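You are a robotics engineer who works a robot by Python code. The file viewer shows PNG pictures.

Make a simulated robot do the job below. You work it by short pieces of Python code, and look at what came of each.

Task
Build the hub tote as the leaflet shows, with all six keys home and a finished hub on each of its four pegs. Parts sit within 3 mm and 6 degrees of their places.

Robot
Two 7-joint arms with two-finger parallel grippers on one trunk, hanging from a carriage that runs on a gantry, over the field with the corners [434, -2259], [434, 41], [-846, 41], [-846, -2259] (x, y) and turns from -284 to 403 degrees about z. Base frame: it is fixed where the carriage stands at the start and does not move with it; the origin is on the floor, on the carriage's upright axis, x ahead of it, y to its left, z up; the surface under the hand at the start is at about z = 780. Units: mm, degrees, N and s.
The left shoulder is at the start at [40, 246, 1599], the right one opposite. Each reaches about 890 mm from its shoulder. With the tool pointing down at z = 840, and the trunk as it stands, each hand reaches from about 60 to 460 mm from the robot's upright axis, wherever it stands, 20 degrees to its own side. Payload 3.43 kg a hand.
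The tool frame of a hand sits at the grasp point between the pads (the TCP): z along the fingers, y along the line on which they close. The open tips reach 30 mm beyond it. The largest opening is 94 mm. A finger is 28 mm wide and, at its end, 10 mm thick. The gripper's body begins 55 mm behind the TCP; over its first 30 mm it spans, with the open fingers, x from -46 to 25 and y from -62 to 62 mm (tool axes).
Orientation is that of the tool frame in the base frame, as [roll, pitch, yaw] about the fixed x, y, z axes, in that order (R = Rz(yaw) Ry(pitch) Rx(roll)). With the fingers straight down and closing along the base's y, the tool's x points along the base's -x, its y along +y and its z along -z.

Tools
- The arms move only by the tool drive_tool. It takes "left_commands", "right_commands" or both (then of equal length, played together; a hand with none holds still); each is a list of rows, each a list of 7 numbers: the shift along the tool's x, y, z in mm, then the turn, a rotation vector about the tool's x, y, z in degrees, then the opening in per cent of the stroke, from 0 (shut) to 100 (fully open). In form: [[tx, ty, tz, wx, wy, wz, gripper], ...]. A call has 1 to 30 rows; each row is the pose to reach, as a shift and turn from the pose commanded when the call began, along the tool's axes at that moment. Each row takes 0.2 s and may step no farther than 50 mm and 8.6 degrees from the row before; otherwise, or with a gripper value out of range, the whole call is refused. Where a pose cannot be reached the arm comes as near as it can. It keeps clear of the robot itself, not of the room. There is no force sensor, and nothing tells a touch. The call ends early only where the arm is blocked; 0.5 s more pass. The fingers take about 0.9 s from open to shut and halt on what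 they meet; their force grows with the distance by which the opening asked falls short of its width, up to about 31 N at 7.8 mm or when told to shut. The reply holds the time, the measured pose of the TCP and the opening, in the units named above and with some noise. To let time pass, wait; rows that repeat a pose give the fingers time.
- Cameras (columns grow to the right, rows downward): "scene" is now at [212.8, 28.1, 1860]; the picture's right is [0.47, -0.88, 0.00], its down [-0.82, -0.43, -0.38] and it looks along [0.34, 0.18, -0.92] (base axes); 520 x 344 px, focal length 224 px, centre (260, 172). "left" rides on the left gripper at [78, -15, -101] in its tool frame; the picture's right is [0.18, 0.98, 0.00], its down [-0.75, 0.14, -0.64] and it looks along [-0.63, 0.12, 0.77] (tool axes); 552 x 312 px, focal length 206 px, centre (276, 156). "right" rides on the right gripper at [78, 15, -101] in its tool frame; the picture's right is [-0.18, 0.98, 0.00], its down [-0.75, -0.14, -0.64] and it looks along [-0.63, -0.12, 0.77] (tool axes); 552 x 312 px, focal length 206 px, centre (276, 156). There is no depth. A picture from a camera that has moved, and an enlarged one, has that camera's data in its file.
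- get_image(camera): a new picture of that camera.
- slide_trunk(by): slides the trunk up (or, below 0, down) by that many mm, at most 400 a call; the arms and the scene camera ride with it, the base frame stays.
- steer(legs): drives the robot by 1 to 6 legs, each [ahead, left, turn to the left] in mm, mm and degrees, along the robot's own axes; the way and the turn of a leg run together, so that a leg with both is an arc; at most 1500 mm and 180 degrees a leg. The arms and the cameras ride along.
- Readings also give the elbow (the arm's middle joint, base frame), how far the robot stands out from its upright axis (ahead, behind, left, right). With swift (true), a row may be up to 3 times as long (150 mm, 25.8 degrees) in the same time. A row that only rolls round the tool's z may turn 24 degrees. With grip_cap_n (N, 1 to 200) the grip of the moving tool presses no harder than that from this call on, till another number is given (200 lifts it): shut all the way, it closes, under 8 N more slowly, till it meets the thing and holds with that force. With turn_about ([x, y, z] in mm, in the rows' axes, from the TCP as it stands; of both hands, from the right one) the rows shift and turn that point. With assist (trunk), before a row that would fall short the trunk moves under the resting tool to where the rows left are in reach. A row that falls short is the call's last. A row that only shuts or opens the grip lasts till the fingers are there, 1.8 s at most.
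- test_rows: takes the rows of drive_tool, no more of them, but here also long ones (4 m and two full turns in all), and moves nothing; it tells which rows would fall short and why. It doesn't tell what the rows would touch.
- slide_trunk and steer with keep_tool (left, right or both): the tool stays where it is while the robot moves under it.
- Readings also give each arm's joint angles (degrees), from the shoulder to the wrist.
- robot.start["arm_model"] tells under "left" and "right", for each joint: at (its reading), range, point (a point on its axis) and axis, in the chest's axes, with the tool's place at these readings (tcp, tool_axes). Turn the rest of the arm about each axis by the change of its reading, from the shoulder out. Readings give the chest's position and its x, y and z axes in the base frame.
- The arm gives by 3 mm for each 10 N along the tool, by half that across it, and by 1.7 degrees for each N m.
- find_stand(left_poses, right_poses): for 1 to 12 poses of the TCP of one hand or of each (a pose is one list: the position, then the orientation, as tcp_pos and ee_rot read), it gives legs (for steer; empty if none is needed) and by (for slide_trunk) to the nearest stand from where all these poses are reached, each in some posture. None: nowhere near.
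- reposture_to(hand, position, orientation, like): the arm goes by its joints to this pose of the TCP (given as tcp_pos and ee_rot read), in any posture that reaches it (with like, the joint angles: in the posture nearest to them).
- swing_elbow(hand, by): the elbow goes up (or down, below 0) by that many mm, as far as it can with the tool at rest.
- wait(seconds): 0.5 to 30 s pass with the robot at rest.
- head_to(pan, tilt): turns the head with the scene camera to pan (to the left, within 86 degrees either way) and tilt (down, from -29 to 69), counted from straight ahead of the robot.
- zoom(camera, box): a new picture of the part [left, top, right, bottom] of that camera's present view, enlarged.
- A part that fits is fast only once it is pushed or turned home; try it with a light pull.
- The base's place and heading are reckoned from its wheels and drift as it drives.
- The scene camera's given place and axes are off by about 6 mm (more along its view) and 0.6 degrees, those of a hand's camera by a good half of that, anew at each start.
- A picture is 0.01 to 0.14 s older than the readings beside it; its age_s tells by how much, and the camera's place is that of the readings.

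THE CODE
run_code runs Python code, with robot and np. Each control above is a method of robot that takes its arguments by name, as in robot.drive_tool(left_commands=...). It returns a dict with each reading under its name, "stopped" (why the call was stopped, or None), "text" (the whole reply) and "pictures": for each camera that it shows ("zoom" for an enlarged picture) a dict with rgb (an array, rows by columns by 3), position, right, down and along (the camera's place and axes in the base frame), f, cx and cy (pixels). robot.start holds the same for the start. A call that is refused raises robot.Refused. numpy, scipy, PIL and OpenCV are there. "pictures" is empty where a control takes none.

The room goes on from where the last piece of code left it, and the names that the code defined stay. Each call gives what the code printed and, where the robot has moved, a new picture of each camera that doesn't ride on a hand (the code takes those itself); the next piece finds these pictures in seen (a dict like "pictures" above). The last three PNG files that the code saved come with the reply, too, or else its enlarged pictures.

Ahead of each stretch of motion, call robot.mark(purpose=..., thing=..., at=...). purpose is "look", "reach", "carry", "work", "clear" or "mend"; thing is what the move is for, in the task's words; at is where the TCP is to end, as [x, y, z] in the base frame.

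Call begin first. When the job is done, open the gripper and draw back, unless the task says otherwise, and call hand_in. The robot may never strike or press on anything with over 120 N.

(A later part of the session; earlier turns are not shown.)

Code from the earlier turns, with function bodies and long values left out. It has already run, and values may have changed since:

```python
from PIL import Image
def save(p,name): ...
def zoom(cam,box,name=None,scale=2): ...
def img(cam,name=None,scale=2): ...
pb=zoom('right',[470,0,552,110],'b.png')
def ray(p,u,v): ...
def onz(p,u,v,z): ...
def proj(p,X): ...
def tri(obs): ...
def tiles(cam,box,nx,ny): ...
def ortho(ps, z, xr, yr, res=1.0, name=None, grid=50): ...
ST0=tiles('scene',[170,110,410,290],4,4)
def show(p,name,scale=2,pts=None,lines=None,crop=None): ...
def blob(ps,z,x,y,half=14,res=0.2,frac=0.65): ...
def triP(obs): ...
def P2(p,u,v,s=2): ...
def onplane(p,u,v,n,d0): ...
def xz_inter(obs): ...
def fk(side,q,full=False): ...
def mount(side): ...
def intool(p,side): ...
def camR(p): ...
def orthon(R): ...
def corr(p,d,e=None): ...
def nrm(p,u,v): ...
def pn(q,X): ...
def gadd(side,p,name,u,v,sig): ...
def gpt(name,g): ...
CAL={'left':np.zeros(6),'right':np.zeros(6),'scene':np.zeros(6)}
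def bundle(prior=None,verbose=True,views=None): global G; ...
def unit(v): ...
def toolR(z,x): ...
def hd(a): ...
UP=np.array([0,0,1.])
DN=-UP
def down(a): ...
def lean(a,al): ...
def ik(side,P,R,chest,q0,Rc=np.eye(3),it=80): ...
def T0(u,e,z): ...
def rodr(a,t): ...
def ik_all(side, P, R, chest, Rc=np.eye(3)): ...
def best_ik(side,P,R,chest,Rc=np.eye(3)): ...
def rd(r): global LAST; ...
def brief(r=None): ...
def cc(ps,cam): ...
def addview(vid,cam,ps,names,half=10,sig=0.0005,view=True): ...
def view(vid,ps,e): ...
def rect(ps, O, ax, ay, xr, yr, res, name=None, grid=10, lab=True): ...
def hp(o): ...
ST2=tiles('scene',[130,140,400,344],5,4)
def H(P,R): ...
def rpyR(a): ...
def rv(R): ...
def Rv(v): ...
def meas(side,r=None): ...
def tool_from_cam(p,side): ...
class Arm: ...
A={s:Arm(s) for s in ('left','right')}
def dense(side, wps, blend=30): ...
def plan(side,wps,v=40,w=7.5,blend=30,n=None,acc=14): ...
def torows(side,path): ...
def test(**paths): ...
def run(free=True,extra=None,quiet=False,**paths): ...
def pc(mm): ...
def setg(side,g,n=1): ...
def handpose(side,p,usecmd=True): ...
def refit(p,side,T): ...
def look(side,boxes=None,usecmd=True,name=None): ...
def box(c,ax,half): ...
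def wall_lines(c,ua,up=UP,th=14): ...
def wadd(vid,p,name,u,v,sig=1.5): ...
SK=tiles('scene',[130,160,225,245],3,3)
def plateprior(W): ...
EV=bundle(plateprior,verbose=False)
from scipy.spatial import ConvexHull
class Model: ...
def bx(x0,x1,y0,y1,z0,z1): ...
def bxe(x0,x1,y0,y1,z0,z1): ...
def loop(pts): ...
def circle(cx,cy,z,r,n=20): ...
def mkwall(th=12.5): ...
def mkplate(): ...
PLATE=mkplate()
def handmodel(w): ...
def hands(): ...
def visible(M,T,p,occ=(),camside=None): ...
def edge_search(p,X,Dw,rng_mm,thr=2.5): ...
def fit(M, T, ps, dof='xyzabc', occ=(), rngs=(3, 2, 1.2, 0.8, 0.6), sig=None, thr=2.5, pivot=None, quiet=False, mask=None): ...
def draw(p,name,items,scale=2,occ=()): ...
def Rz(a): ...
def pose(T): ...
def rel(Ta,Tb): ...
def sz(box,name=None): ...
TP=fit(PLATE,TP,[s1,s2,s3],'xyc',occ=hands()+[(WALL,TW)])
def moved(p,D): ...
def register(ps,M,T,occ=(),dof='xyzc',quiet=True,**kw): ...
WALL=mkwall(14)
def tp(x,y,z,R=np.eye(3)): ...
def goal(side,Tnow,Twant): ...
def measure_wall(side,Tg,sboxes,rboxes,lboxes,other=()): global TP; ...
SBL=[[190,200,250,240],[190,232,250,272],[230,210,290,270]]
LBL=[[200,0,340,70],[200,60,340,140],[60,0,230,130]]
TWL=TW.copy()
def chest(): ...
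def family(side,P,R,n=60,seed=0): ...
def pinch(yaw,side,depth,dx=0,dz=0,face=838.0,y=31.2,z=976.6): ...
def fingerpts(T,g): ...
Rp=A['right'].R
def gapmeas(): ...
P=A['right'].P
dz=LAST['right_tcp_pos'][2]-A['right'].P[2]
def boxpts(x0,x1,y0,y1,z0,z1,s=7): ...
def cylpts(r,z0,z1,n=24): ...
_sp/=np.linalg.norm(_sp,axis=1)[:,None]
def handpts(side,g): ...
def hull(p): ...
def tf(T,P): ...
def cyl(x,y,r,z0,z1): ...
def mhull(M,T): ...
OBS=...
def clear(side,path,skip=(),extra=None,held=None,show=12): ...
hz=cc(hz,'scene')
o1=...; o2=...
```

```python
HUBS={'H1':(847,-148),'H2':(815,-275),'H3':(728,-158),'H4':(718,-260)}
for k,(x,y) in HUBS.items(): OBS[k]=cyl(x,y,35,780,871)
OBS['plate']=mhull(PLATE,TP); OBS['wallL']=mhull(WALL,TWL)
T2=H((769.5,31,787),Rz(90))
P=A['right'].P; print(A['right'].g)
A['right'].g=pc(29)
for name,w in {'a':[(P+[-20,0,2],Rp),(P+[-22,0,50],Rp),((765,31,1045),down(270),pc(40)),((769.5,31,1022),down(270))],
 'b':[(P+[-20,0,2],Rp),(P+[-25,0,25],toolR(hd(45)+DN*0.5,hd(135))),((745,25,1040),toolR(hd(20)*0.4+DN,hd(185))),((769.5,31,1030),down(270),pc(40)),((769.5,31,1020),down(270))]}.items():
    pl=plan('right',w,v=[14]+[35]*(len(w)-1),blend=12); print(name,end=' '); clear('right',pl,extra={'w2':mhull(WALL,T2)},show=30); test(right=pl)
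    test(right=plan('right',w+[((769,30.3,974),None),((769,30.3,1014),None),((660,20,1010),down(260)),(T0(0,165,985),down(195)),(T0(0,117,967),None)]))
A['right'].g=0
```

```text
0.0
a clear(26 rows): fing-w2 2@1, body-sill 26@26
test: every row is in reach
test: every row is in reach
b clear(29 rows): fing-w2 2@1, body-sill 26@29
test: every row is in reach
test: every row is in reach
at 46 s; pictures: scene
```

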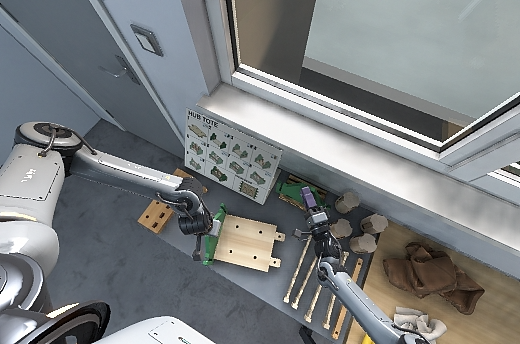

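```python
robot.mark(purpose='reach',thing='second end wall, top grip',at=[769.5,31,980])
run(right=setg('right',pc(29)),free=False)
w=[(P+[-21,0,1.5],Rp),(P+[-24,0,48],Rp),((762,31,1046),down(270),pc(40)),((769.5,31,1026),down(270))]
pl=plan('right',w,v=[12,35,35,25],blend=[6,15,12,0])
hs_=mhull(WALL,T2); ds=[round(min((tf(T,np.concatenate(list(handpts('right',g).values())))@h[:,:3].T+h[:,3]).max(1).min() for h in hs_)) for T,g in pl]; print(ds)
if min(ds[3:])>7 and test(right=pl):
    run(right=pl)
    zr,TR=look('right',[[190,0,370,200]],name='c.png'); q=corr(zr[1],CAL['right']); s4=sz([268,165,338,220])
    T2=fit(WALL,T2,[q,s4],'xyac',occ=hands(),rngs=(5,3,2,1,0.6)); print(pose(T2)); draw(q,'a.png',[(WALL,T2)],occ=hands()); draw(s4,'b.png',[(WALL,T2)],occ=hands());
```

```text
right n 1 cmd [739.4  21.4 976.6] dev [ 1.6 -0.2  0.8] [ 0.23  0.02 -0.03] w 29.2 q [26.2, 19.3, -91.0, 57.0, 44.4, 21.2, 144.6] chz 1509.6
[4, 10, 14, 12, 13, 13, 14, 14, 14, 14, 13, 12, 12, 11, 10, 9, 10, 12, 14, 17, 19, 22, 24, 25, 15, 13]
test: every row is in reach
right n 26 cmd [ 769.5   31.  1026. ] dev [ 0.3 -0.9  0.1] [-0.1 -0.   0. ] w 40.2 q [82.6, -5.0, -127.5, 59.3, -54.0, 11.1, 70.6] chz 1511.9
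fit xyac [ 0.59  1.64  0.28 -0.08] sd [0.02 0.04 0.02 0.02] n 1042 med 0.23
(array([767.86,  31.59, 787.  ]), array([ 0.28,  0.  , 89.92]))
at 53 s; pictures: scene, c.png, a.png, b.png
```

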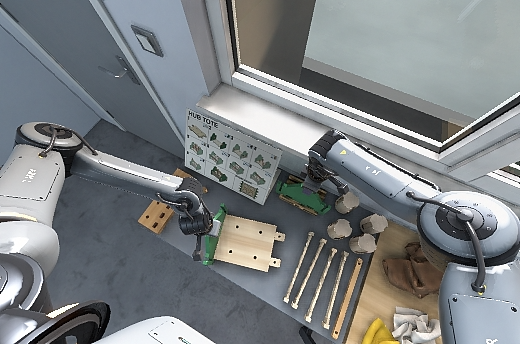

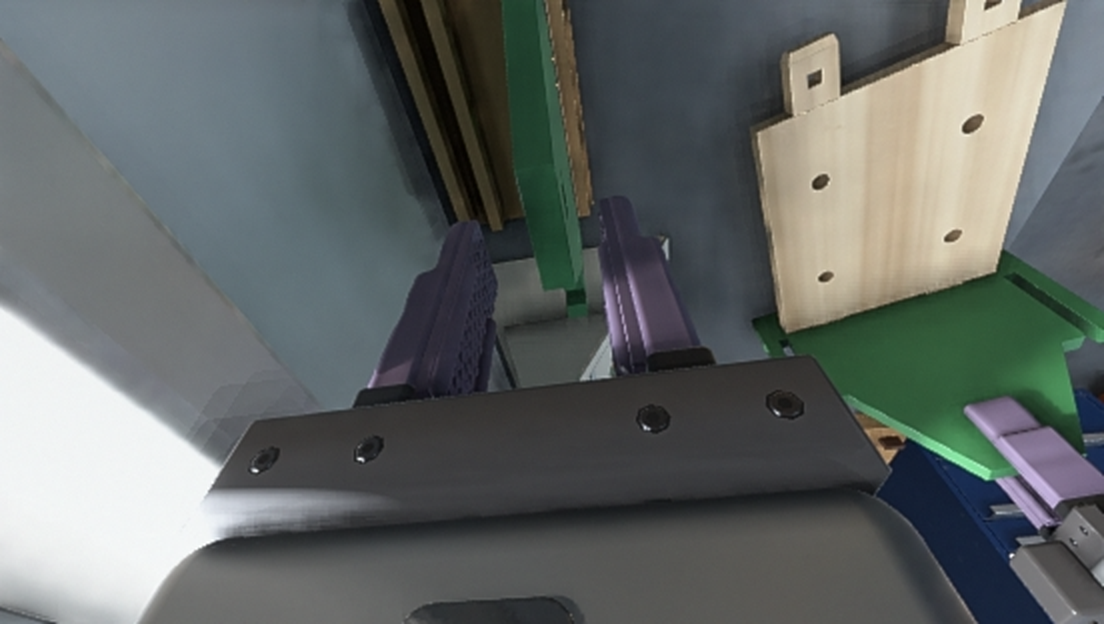

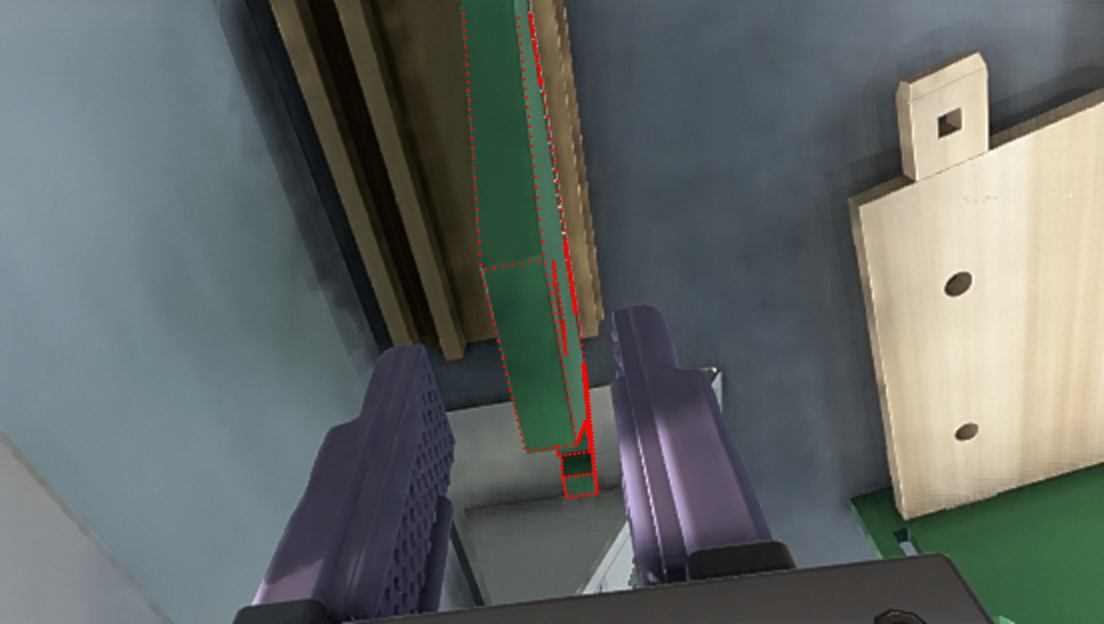

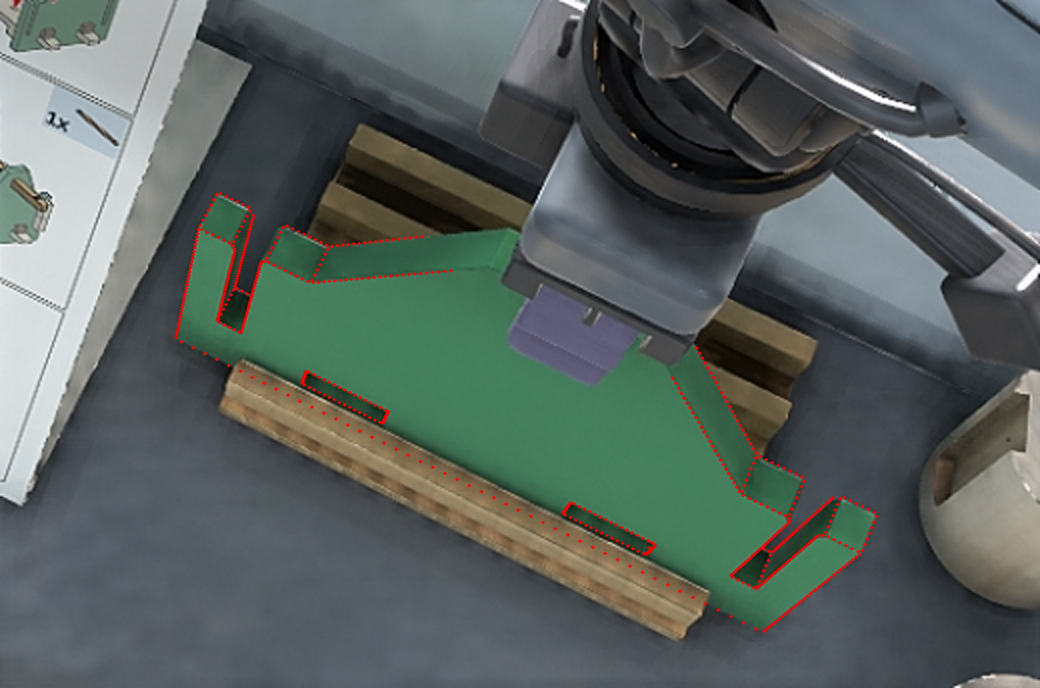

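```python
run(right=plan('right',[((768.3,31.6,973),down(270),pc(34))],v=20))
run(right=setg('right',0),free=False)
Tin=np.linalg.inv(A['right'].T)@H((768.3,31.6,787),Rz(90))
wallpts=np.array([(a,y,b) for a,b in np.r_[np.linspace((-114,0),(114,0),40),np.linspace((-114,0),(-114,118),15),np.linspace((114,0),(114,118),15)] for y in (-7,7)])
OBS['rails']=[hull(bx(380,675,-300,-58,780,815))]
ang=np.degrees(np.arctan2(TP[1,0],TP[0,0]))
def TPp(x,y,z): return tf(TP,[(x,y,z)])[0]
wp=[((768.3,31.6,1014),down(270)),((665,25,1016),down(255)),(TPp(12,-165,232),down(ang+186)),(TPp(0,-168,215),down(ang+180)),(TPp(0,-166,189.5),down(ang+180))]
pl=plan('right',wp,v=[16,35,35,20,12],blend=[10,45,12,8,0])
m=clear('right',pl,held=tf(Tin,wallpts),skip=[('rack','held')],show=20)
if test(right=pl) and 16<LAST['right_grip_width']<20:
    robot.mark(purpose='carry',thing='second end wall',at=[float(v) for v in TPp(0,-117,186)])
    run(right=pl)
    L_=img('left','a.png'); R_=img('right','b.png'); sc=zoom('scene',[235,205,335,295],'c.png')
```

```text
right n 5 cmd [768.3  31.6 973. ] dev [-1.8  0.7  0.5] [-0.1  0.1 -0. ] w 34.5 q [74.2, -8.0, -126.7, 47.6, -53.7, 9.7, 64.1] chz 1509.4
right n 1 cmd [768.1  31.7 973. ] dev [-1.6  0.6  0.5] [-0.09  0.09 -0.  ] w 18.2 q [74.3, -8.0, -126.7, 47.6, -53.7, 9.7, 64.1] chz 1509.3
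clear(18 rows): held-bench 3@18, held-plate 9@14, held-rails 9@14, held-leaflet 17@1
test: every row is in reach
right n 18 cmd [551.1  -4.1 969.3] dev [-0.  0.  1.] [-0.07 -0.12  0.36] w 18.2 q [63.7, 13.6, -112.1, 97.3, -64.7, -29.0, 157.1] chz 1509.2
at 59 s; pictures: scene, a.png, b.png, c.png
```

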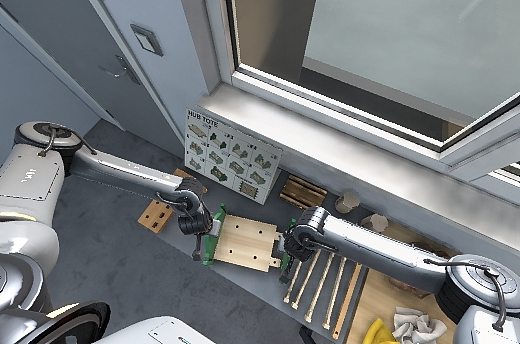

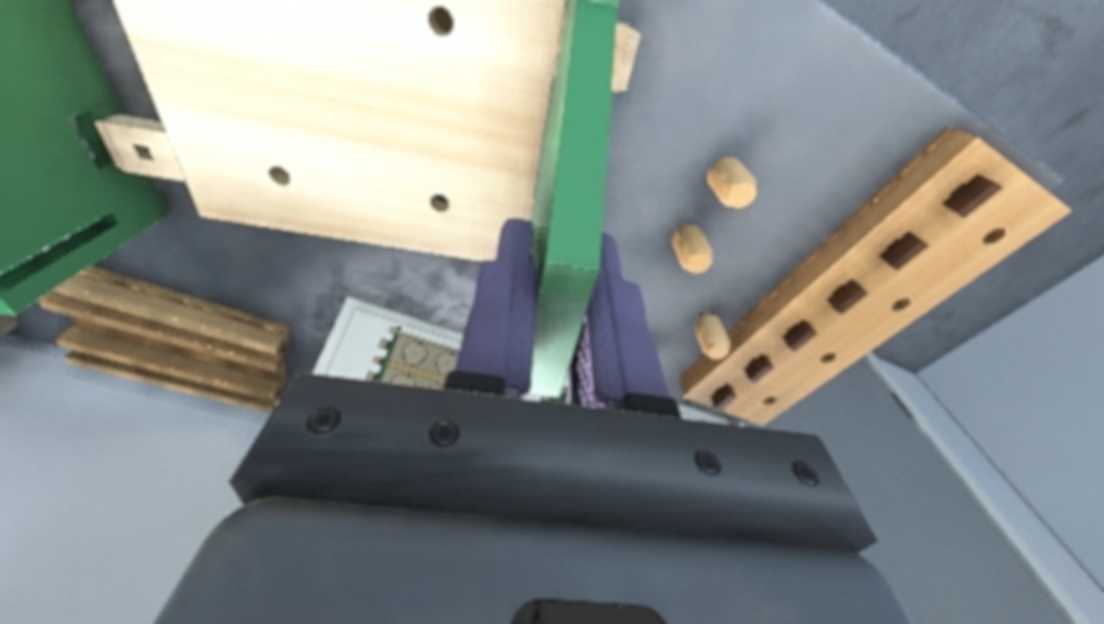

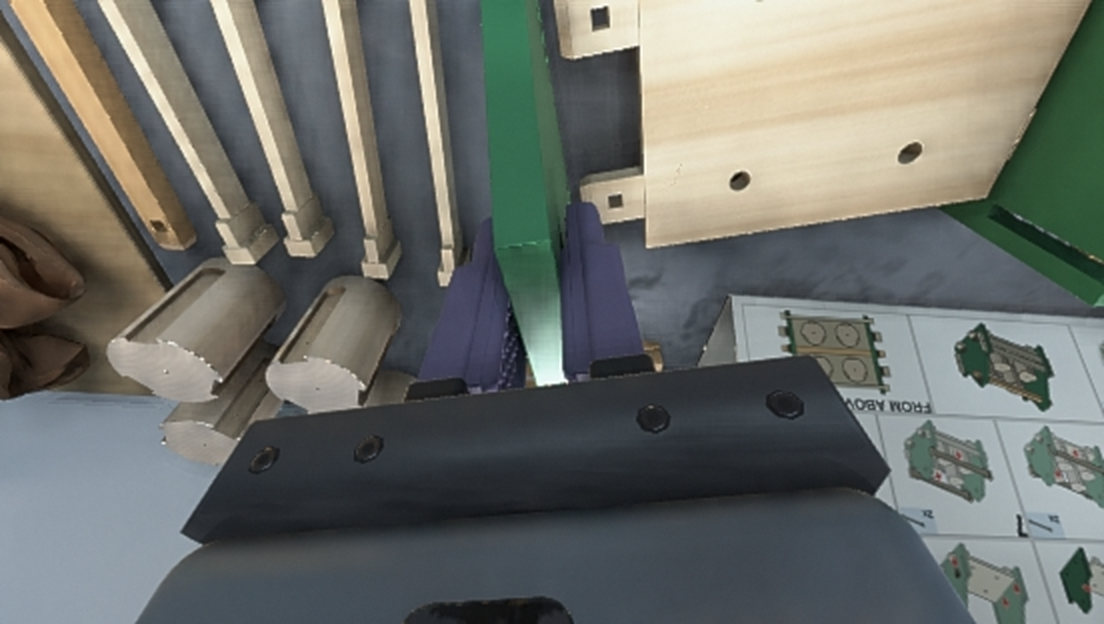

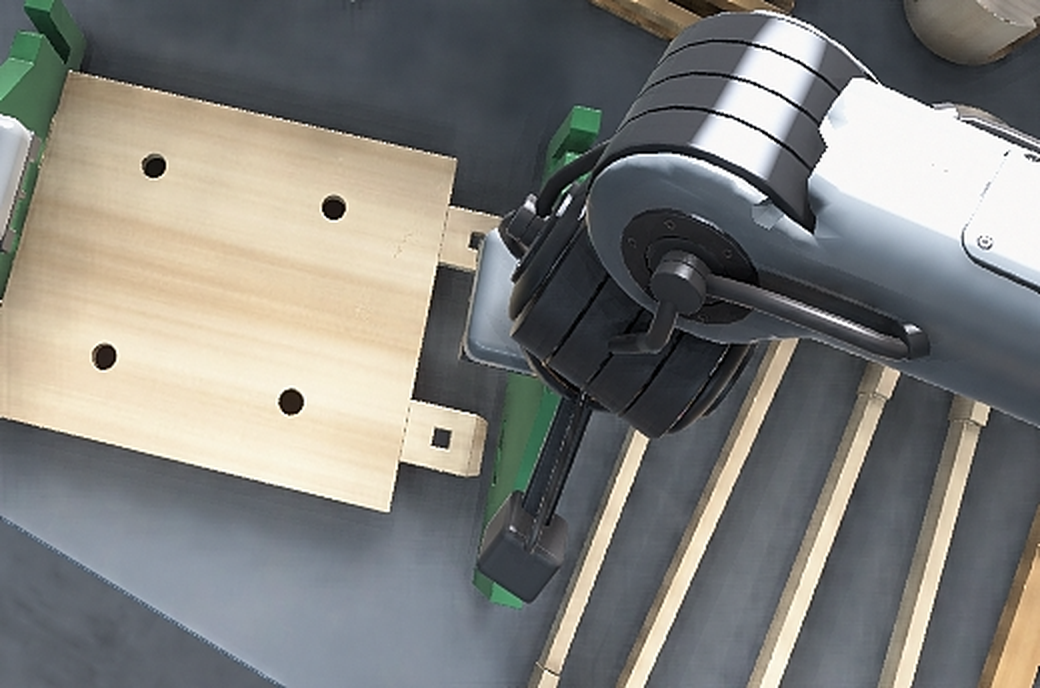

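```python
SBR=[[255,212,305,250],[250,248,300,290],[215,212,275,272]]; RBR=[[225,0,345,70],[225,60,345,140],[320,0,520,130]]; LBR=[[0,0,110,90],[0,70,110,165],[90,0,270,135]]
TWR,ps=measure_wall('right',tp(0,-166,3.5),SBR,RBR,LBR,other=[(WALL,TWL)])
it=[(WALL,TWR),(PLATE,TP)]; draw(ps[1],'a.png',it,occ=hands()); draw(ps[3],'b.png',it,occ=hands()); draw(ps[7],'c.png',it,occ=hands());
```

```text
plate moved (array([-0.18, -0.08,  0.  ]), array([0.  , 0.  , 0.08]))
  reg (array([-0.69,  0.55,  0.34]), array([0.  , 0.  , 0.02]))
  reg (array([ 0.75, -0.83,  0.06]), array([ 0.  ,  0.  , -0.06]))
fit xyzabc [ 0.31 -0.9  -1.17 -0.31  0.31 -0.04] sd [0.07 0.05 0.1  0.03 0.06 0.04] n 427 med 0.19
wall (array([   0.1 , -166.97,    2.33]), array([-0.31,  0.31, -0.12]))
at 59 s; pictures: a.png, b.png, c.png
```

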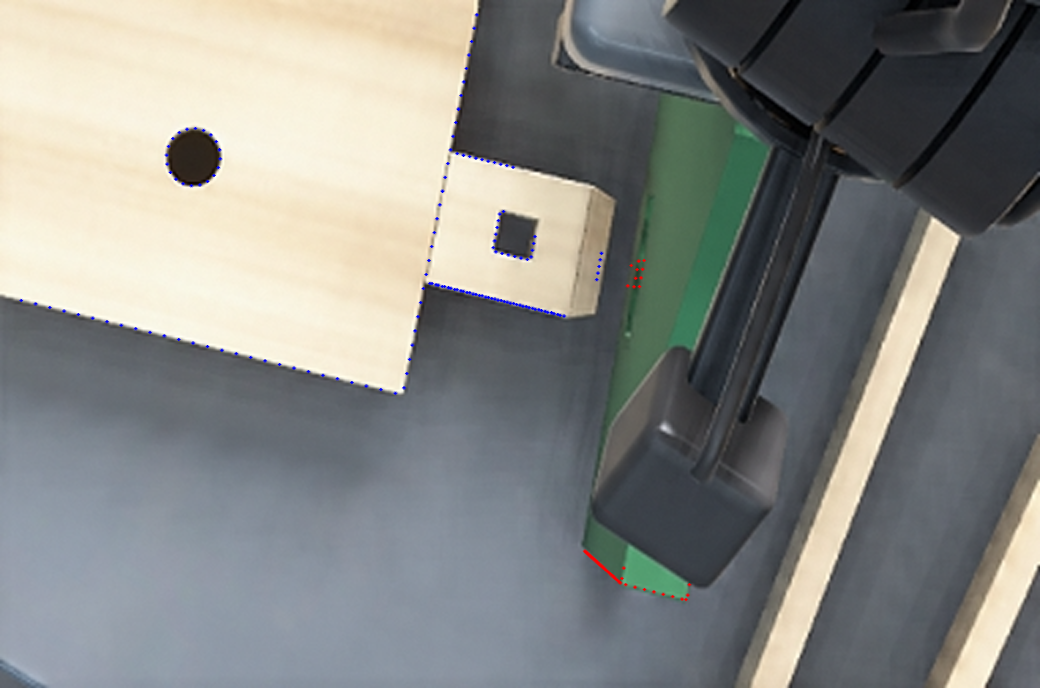

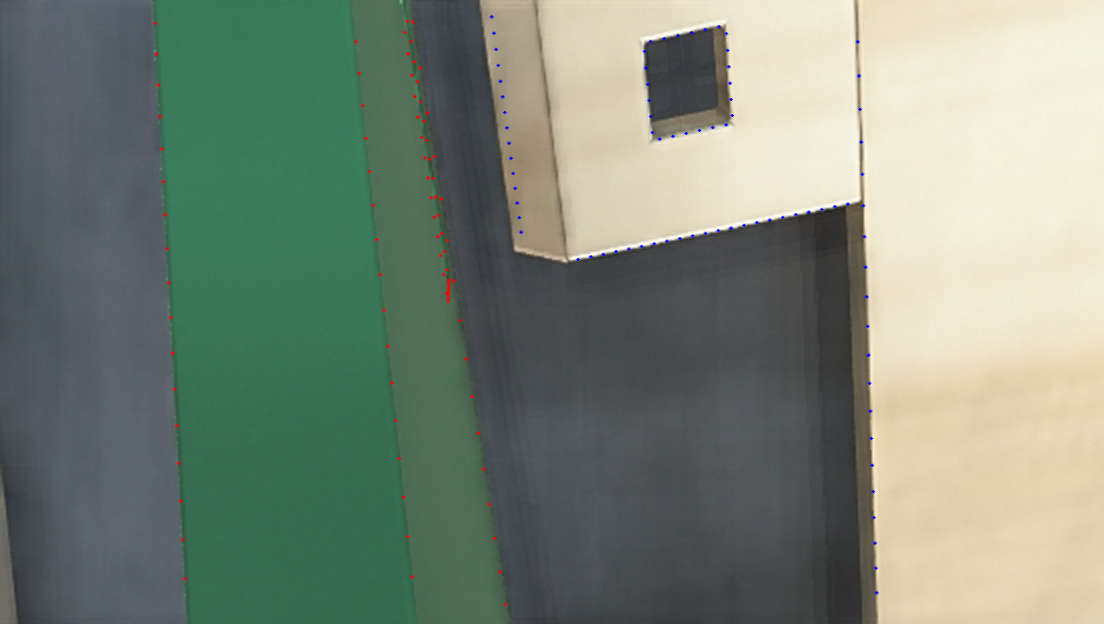

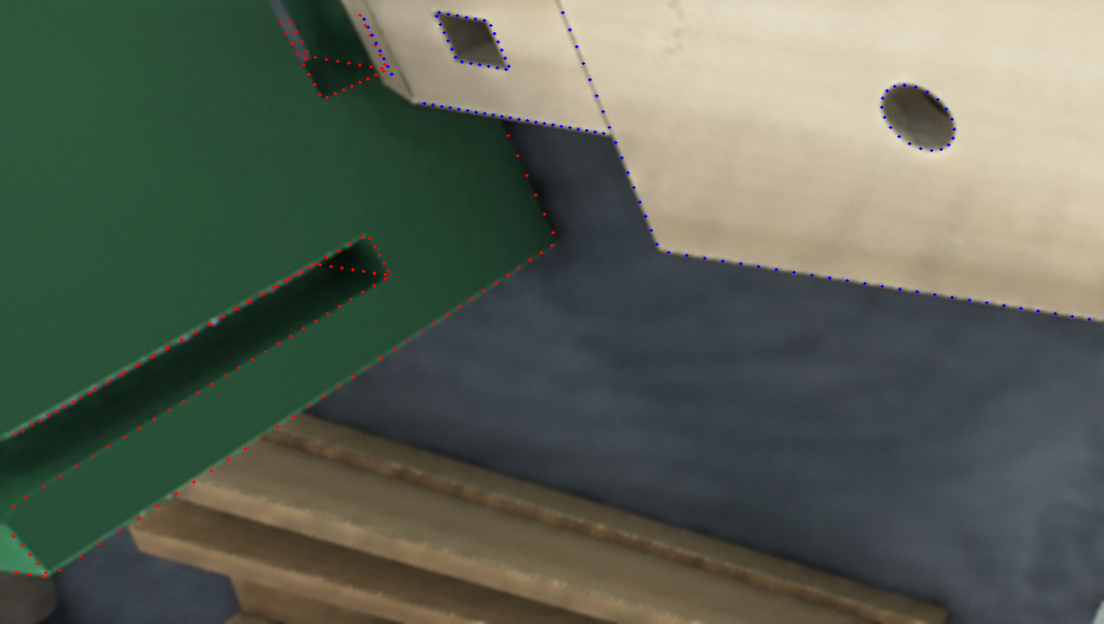

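```python
robot.mark(purpose='work',thing='second end wall onto the tenons',at=[float(v) for v in TPp(0,-117,186)])
run(right=plan('right',[goal('right',TWR,tp(0,-161,0.6)),goal('right',TWR,tp(0,-155.5,0.5))],v=[6,4],blend=2),free=False)
TWR,ps=measure_wall('right',tp(0,-155.5,0.5),SBR,RBR,LBR,other=[(WALL,TWL)])
it=[(WALL,TWR),(PLATE,TP)]; draw(ps[1],'a.png',it,occ=hands()); draw(ps[6],'c.png',it,occ=hands());
```

```text
right n 3 cmd [547.4   5.6 967.6] dev [-0.2 -1.6 -0.2] [-0.    0.01  0.31] w 18.2 q [63.0, 12.7, -112.0, 96.8, -64.4, -29.5, 157.2] chz 1509.2
plate moved (array([-0.04,  0.09,  0.  ]), array([ 0.,  0., -0.]))
  reg (array([ 0.48,  0.72, -0.26]), array([0., 0., 0.]))
  reg (array([ 0.69, -0.98,  0.1 ]), array([ 0.  ,  0.  , -0.05]))
fit xyzabc [-1.66 -1.17 -0.24 -0.05 -0.13  0.26] sd [0.07 0.04 0.08 0.02 0.04 0.04] n 447 med 0.14
wall (array([  -1.55, -156.78,    0.26]), array([-0.05, -0.13,  0.26]))
at 60 s; pictures: scene, a.png, c.png
```

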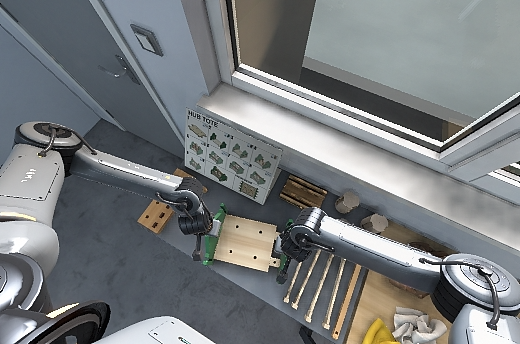

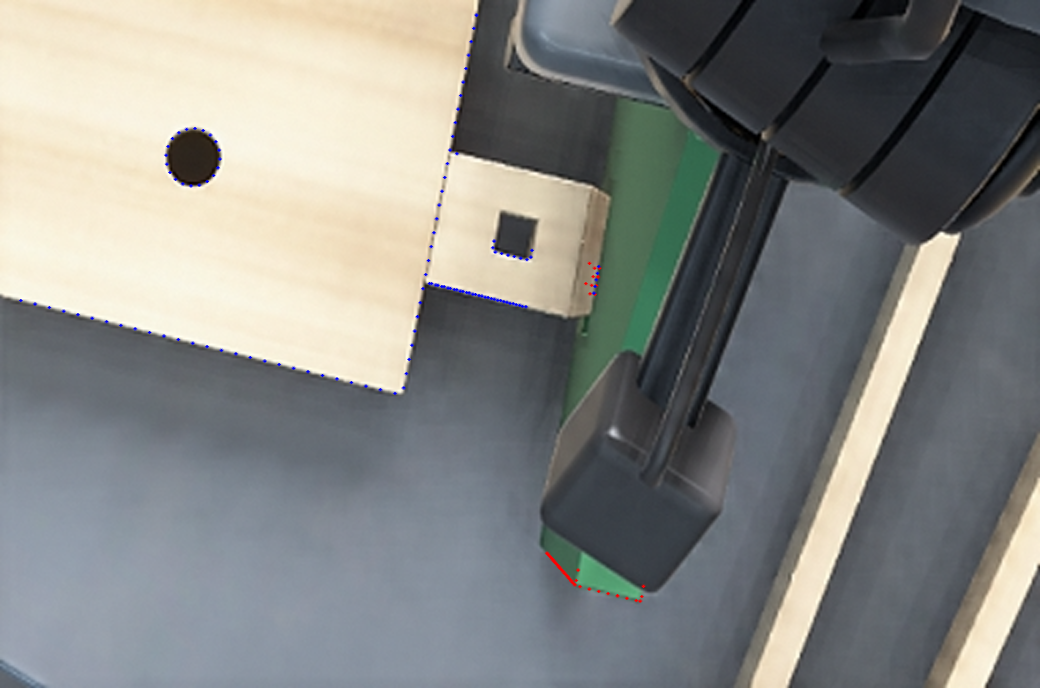

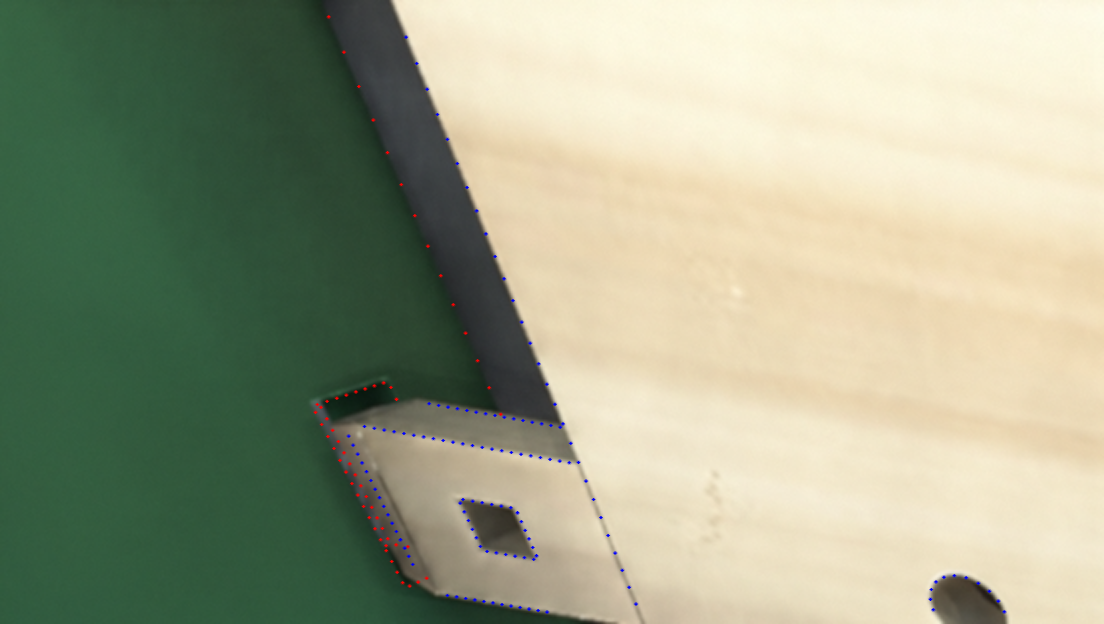

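```python
run(right=plan('right',[goal('right',TWR,tp(0.2,-154,0.35)),goal('right',TWR,tp(0.2,-140,0.35))],v=[2,5],blend=1),free=False)
d=meas('right'); dr=rv(d[:3,:3]@A['right'].R.T)
if np.linalg.norm(dr)<0.9:
    Tn=tp(0.2,-140,0.35); run(right=plan('right',[goal('right',Tn,tp(0.1,-115,0.35))],v=7),free=False)
    TWR,ps=measure_wall('right',tp(0,-116.3,0.2),SBR,RBR,LBR,other=[(WALL,TWL)])
    TWL,ps2=measure_wall('left',TWL,SBL,[[470,40,552,160],[400,0,520,100],[300,0,440,140]],LBL,other=[(WALL,TWR)])
    it=[(WALL,TWR),(PLATE,TP),(WALL,TWL)]; draw(ps[3],'a.png',it,occ=hands()); draw(ps2[6],'b.png',it,occ=hands()); draw(ps[2],'c.png',it,occ=hands());
```

```text
right n 5 cmd [545.2  22.2 967.7] dev [-1.  -0.2 -0.5] [ 0.05 -0.01  0.17] w 18.2 q [62.3, 10.0, -111.2, 94.8, -65.5, -29.3, 158.6] chz 1509.2
right n 5 cmd [538.6  46.3 967.7] dev [-0.5 -0.4 -0.6] [-0.43 -0.13  0.07] w 18.2 q [61.3, 5.8, -110.4, 92.0, -67.6, -29.6, 160.6] chz 1509.2
plate moved (array([0.09, 1.08, 0.  ]), array([ 0.  ,  0.  , -0.08]))
  reg (array([-0.27,  0.56, -0.16]), array([0.  , 0.  , 0.01]))
  reg (array([ 1.08, -0.69, -0.75]), array([ 0.  ,  0.  , -0.08]))
fit xyzabc [ 0.15 -0.31 -0.02 -0.53  0.17 -0.36] sd [0.1  0.06 0.12 0.03 0.04 0.04] n 407 med 0.16
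wall (array([   0.15, -117.94,    0.18]), array([-0.53,  0.17, -0.28]))
plate moved (array([-0.02, -0.01,  0.  ]), array([0.  , 0.  , 0.01]))
  reg (array([-0.15,  0.64, -0.32]), array([0.  , 0.  , 0.02]))
  reg (array([ 0.66, -0.48, -0.19]), array([ 0.,  0., -0.]))
fit xyzabc [-0.35 -0.13  0.47 -0.09  0.09  0.32] sd [0.04 0.04 0.08 0.03 0.04 0.02] n 729 med 0.18
wall (array([ -0.86, 116.96,   0.53]), array([-0.24,  0.22,  0.09]))
at 63 s; pictures: scene, a.png, b.png, c.png
```

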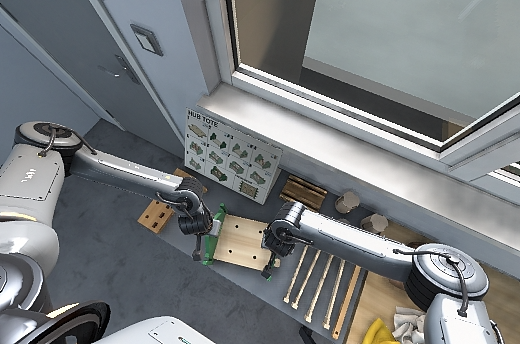

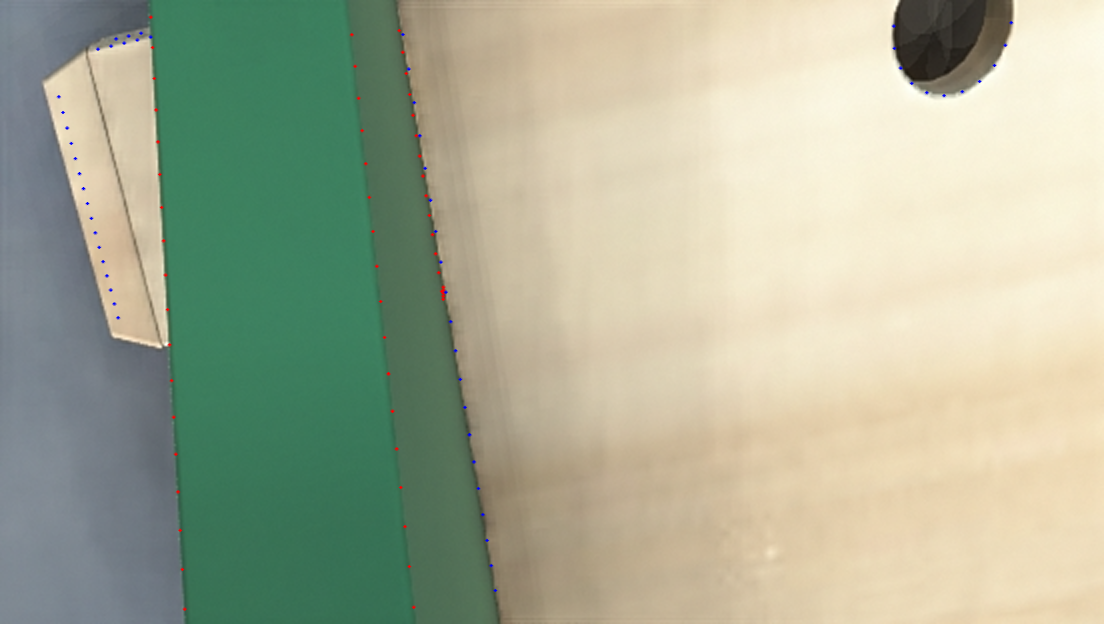

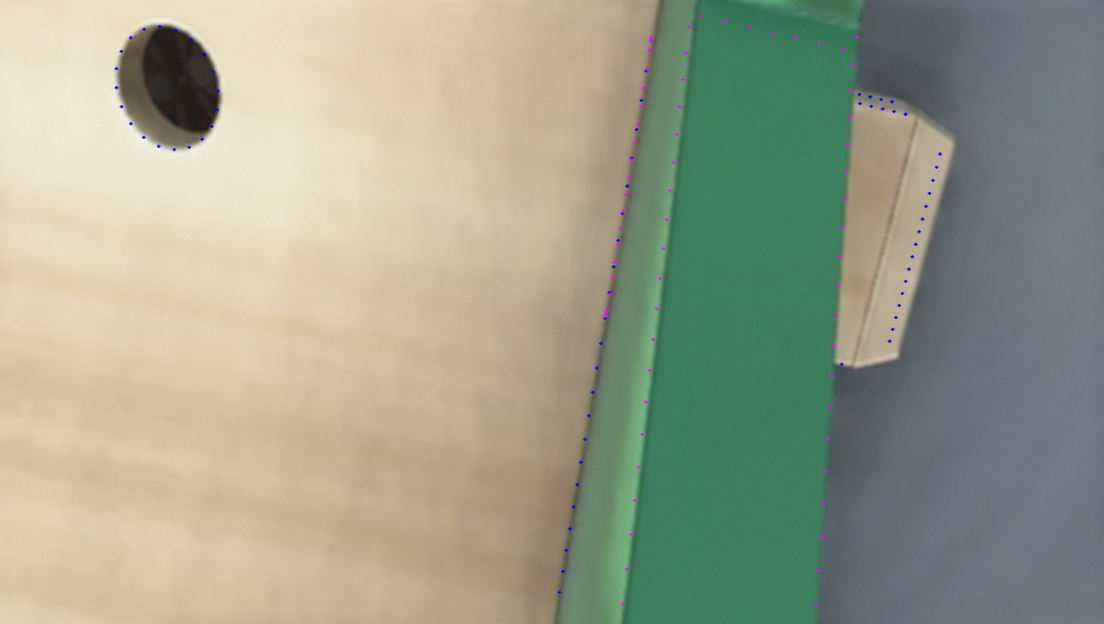

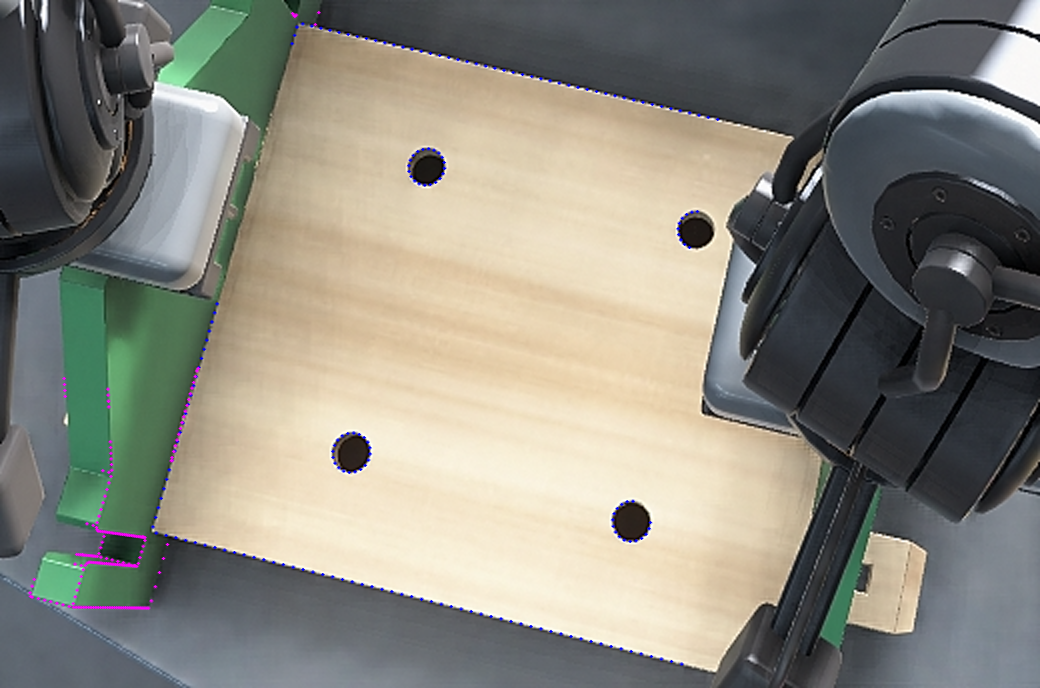

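```python
kz,TLk=look('left',[[455,60,540,120],[400,105,480,170],[335,160,415,220],[325,70,395,145]]); kz=cc(kz[1:],'left')
lq=cc(look('left',LBL)[0][1:],'left'); lq,Dk=register(lq,PLATE,TP,hands()+[(WALL,TWL),(WALL,TWR)]); kz=[moved(p,Dk) for p in kz]
show(kz[0],'a.png'); show(kz[3],'b.png')
qSK=cc(SK,'scene'); 
lf=zoom('scene',[215,125,245,150]); 
rect(qSK,(0,0,830),(0,-1,0),(1,0,0),(-545,-485),(370,460),0.1,'c.png',grid=5);
```

```text
reg (array([ 0.66, -0.48, -0.17]), array([ 0.,  0., -0.]))
at 63 s; pictures: a.png, b.png, c.png
```

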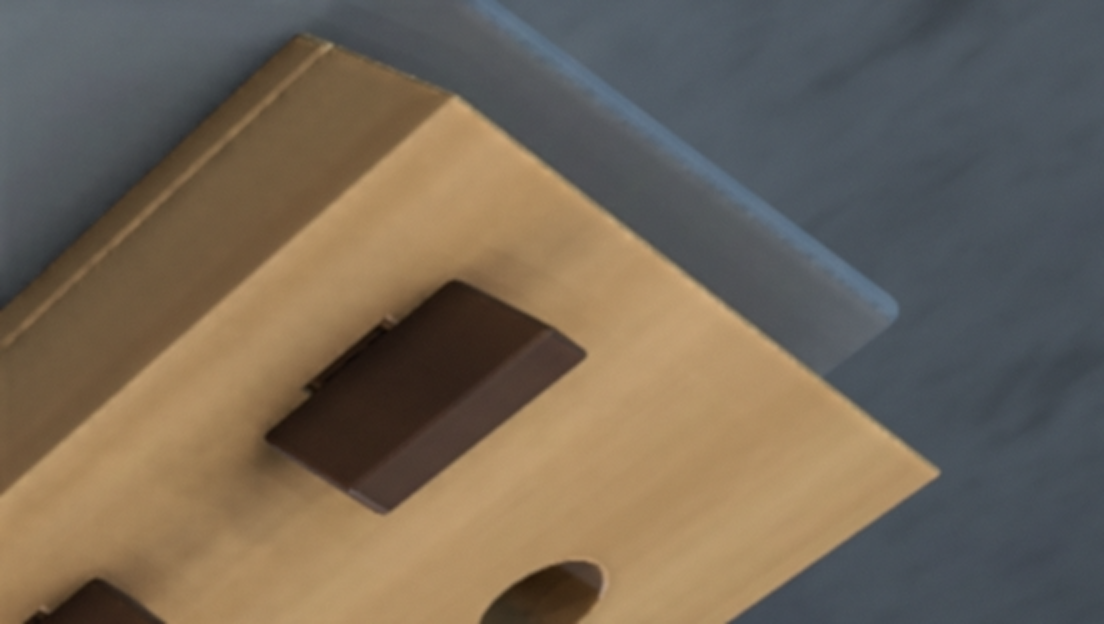

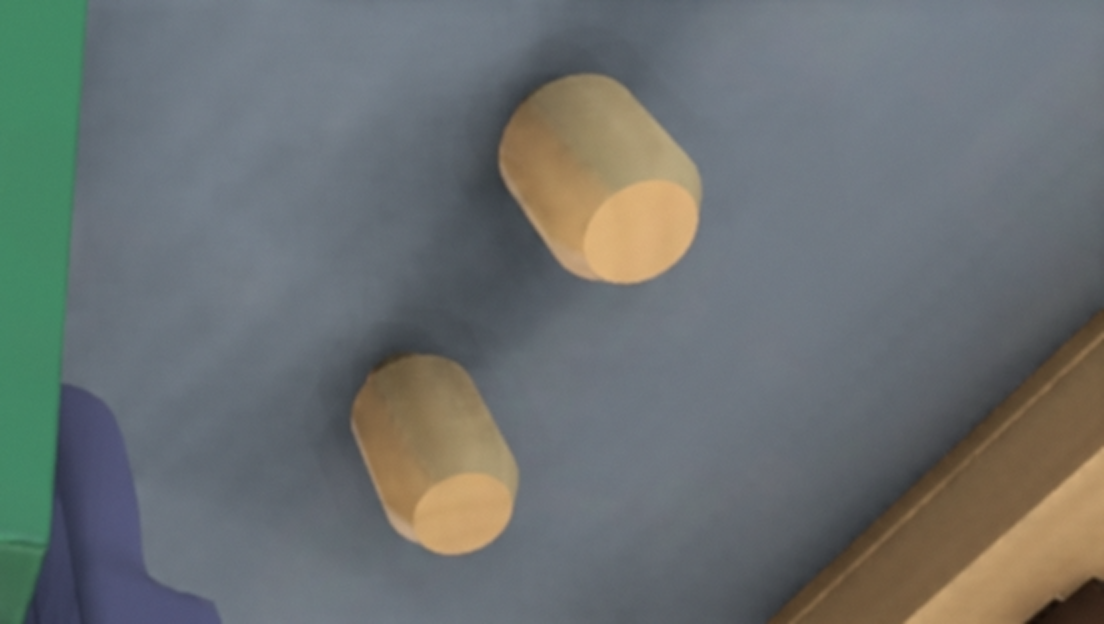

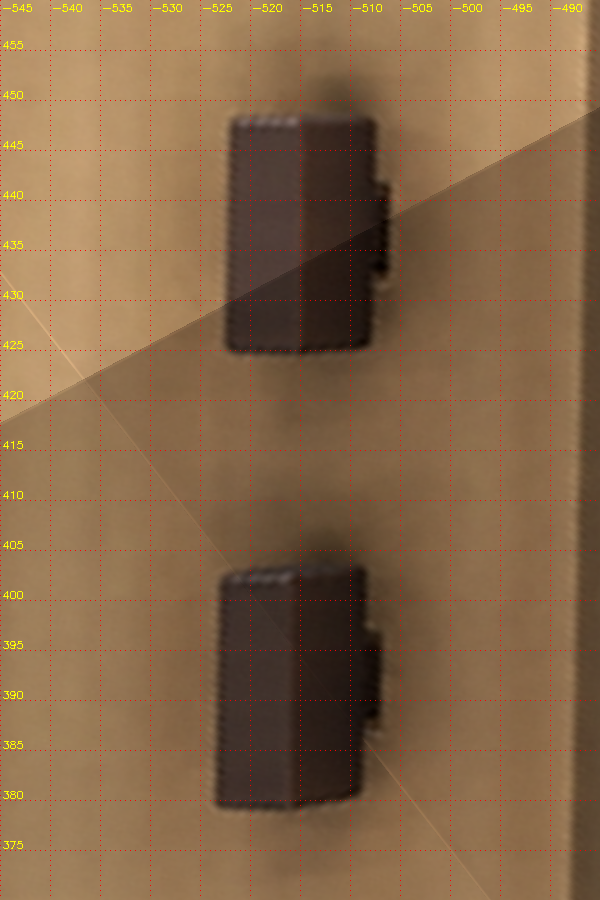

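```python
so=qSK[0]['position']
def rp(p,u,v): o,d=ray(p,u/2,v/2); return (o,o+d)
k0=kz[0]
for nm,uv,S in (('top -x -y',(552,328),(379.2,516.0)),('top -x +y',(586,353),(379.2,523.6)),('top +x +y',(385,514),(402.6,523.1)),('top +x -y',(350,490),(402.6,515.5)),('bot -x -y',(455,279),(380.5,509.1)),('bot +x -y',(265,436),(403.6,508.5))):
    X,r=triP([rp(k0,*uv),(so,(*S,830))]); print(nm,X.round(1),r)
for nm,uv,S in (('block near -y',(455,94),(366.5,494.5)),('block near +y',(940,472),(368.3,598.3))):
    X,r=triP([rp(k0,*uv),(so,(*S,815))]); print(nm,X.round(1),r)
# pegs: top faces
o1=ortho(cc(ST2,'scene'),828,(430,530),(365,420),0.12,grid=10); o2=ortho([kz[3]],828,(430,530),(365,420),0.12,grid=10)
Image.fromarray(np.hstack([o1,o2])).save('a.png')
qpb=corr(pb,CAL['right'],EV['R0']); d=unit([619-385,424-5,0])
rect([qpb],(619,424,780),(d[1],-d[0],0),UP,(-30,30),(-10,70),0.1,'b.png',grid=5);
lz=zoom('scene',[224,160,250,180],'c.png')
```

```text
top -x -y [378.5 519.5 822.7] [0.0, 0.0]
top -x +y [378.5 527.8 821.5] [0.0, 0.0]
top +x +y [401.9 527.1 821.9] [0.2, 0.2]
top +x -y [401.9 519.1 822.7] [0.3, 0.3]
bot -x -y [378.5 519.6 808. ] [0.1, 0.1]
bot +x -y [401.9 519.2 807.8] [0.3, 0.3]
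block near -y [365.3 498.  807.4] [0.4, 0.4]
block near +y [367.4 602.6 807.4] [0.2, 0.2]
at 63 s; pictures: a.png, b.png, c.png
```

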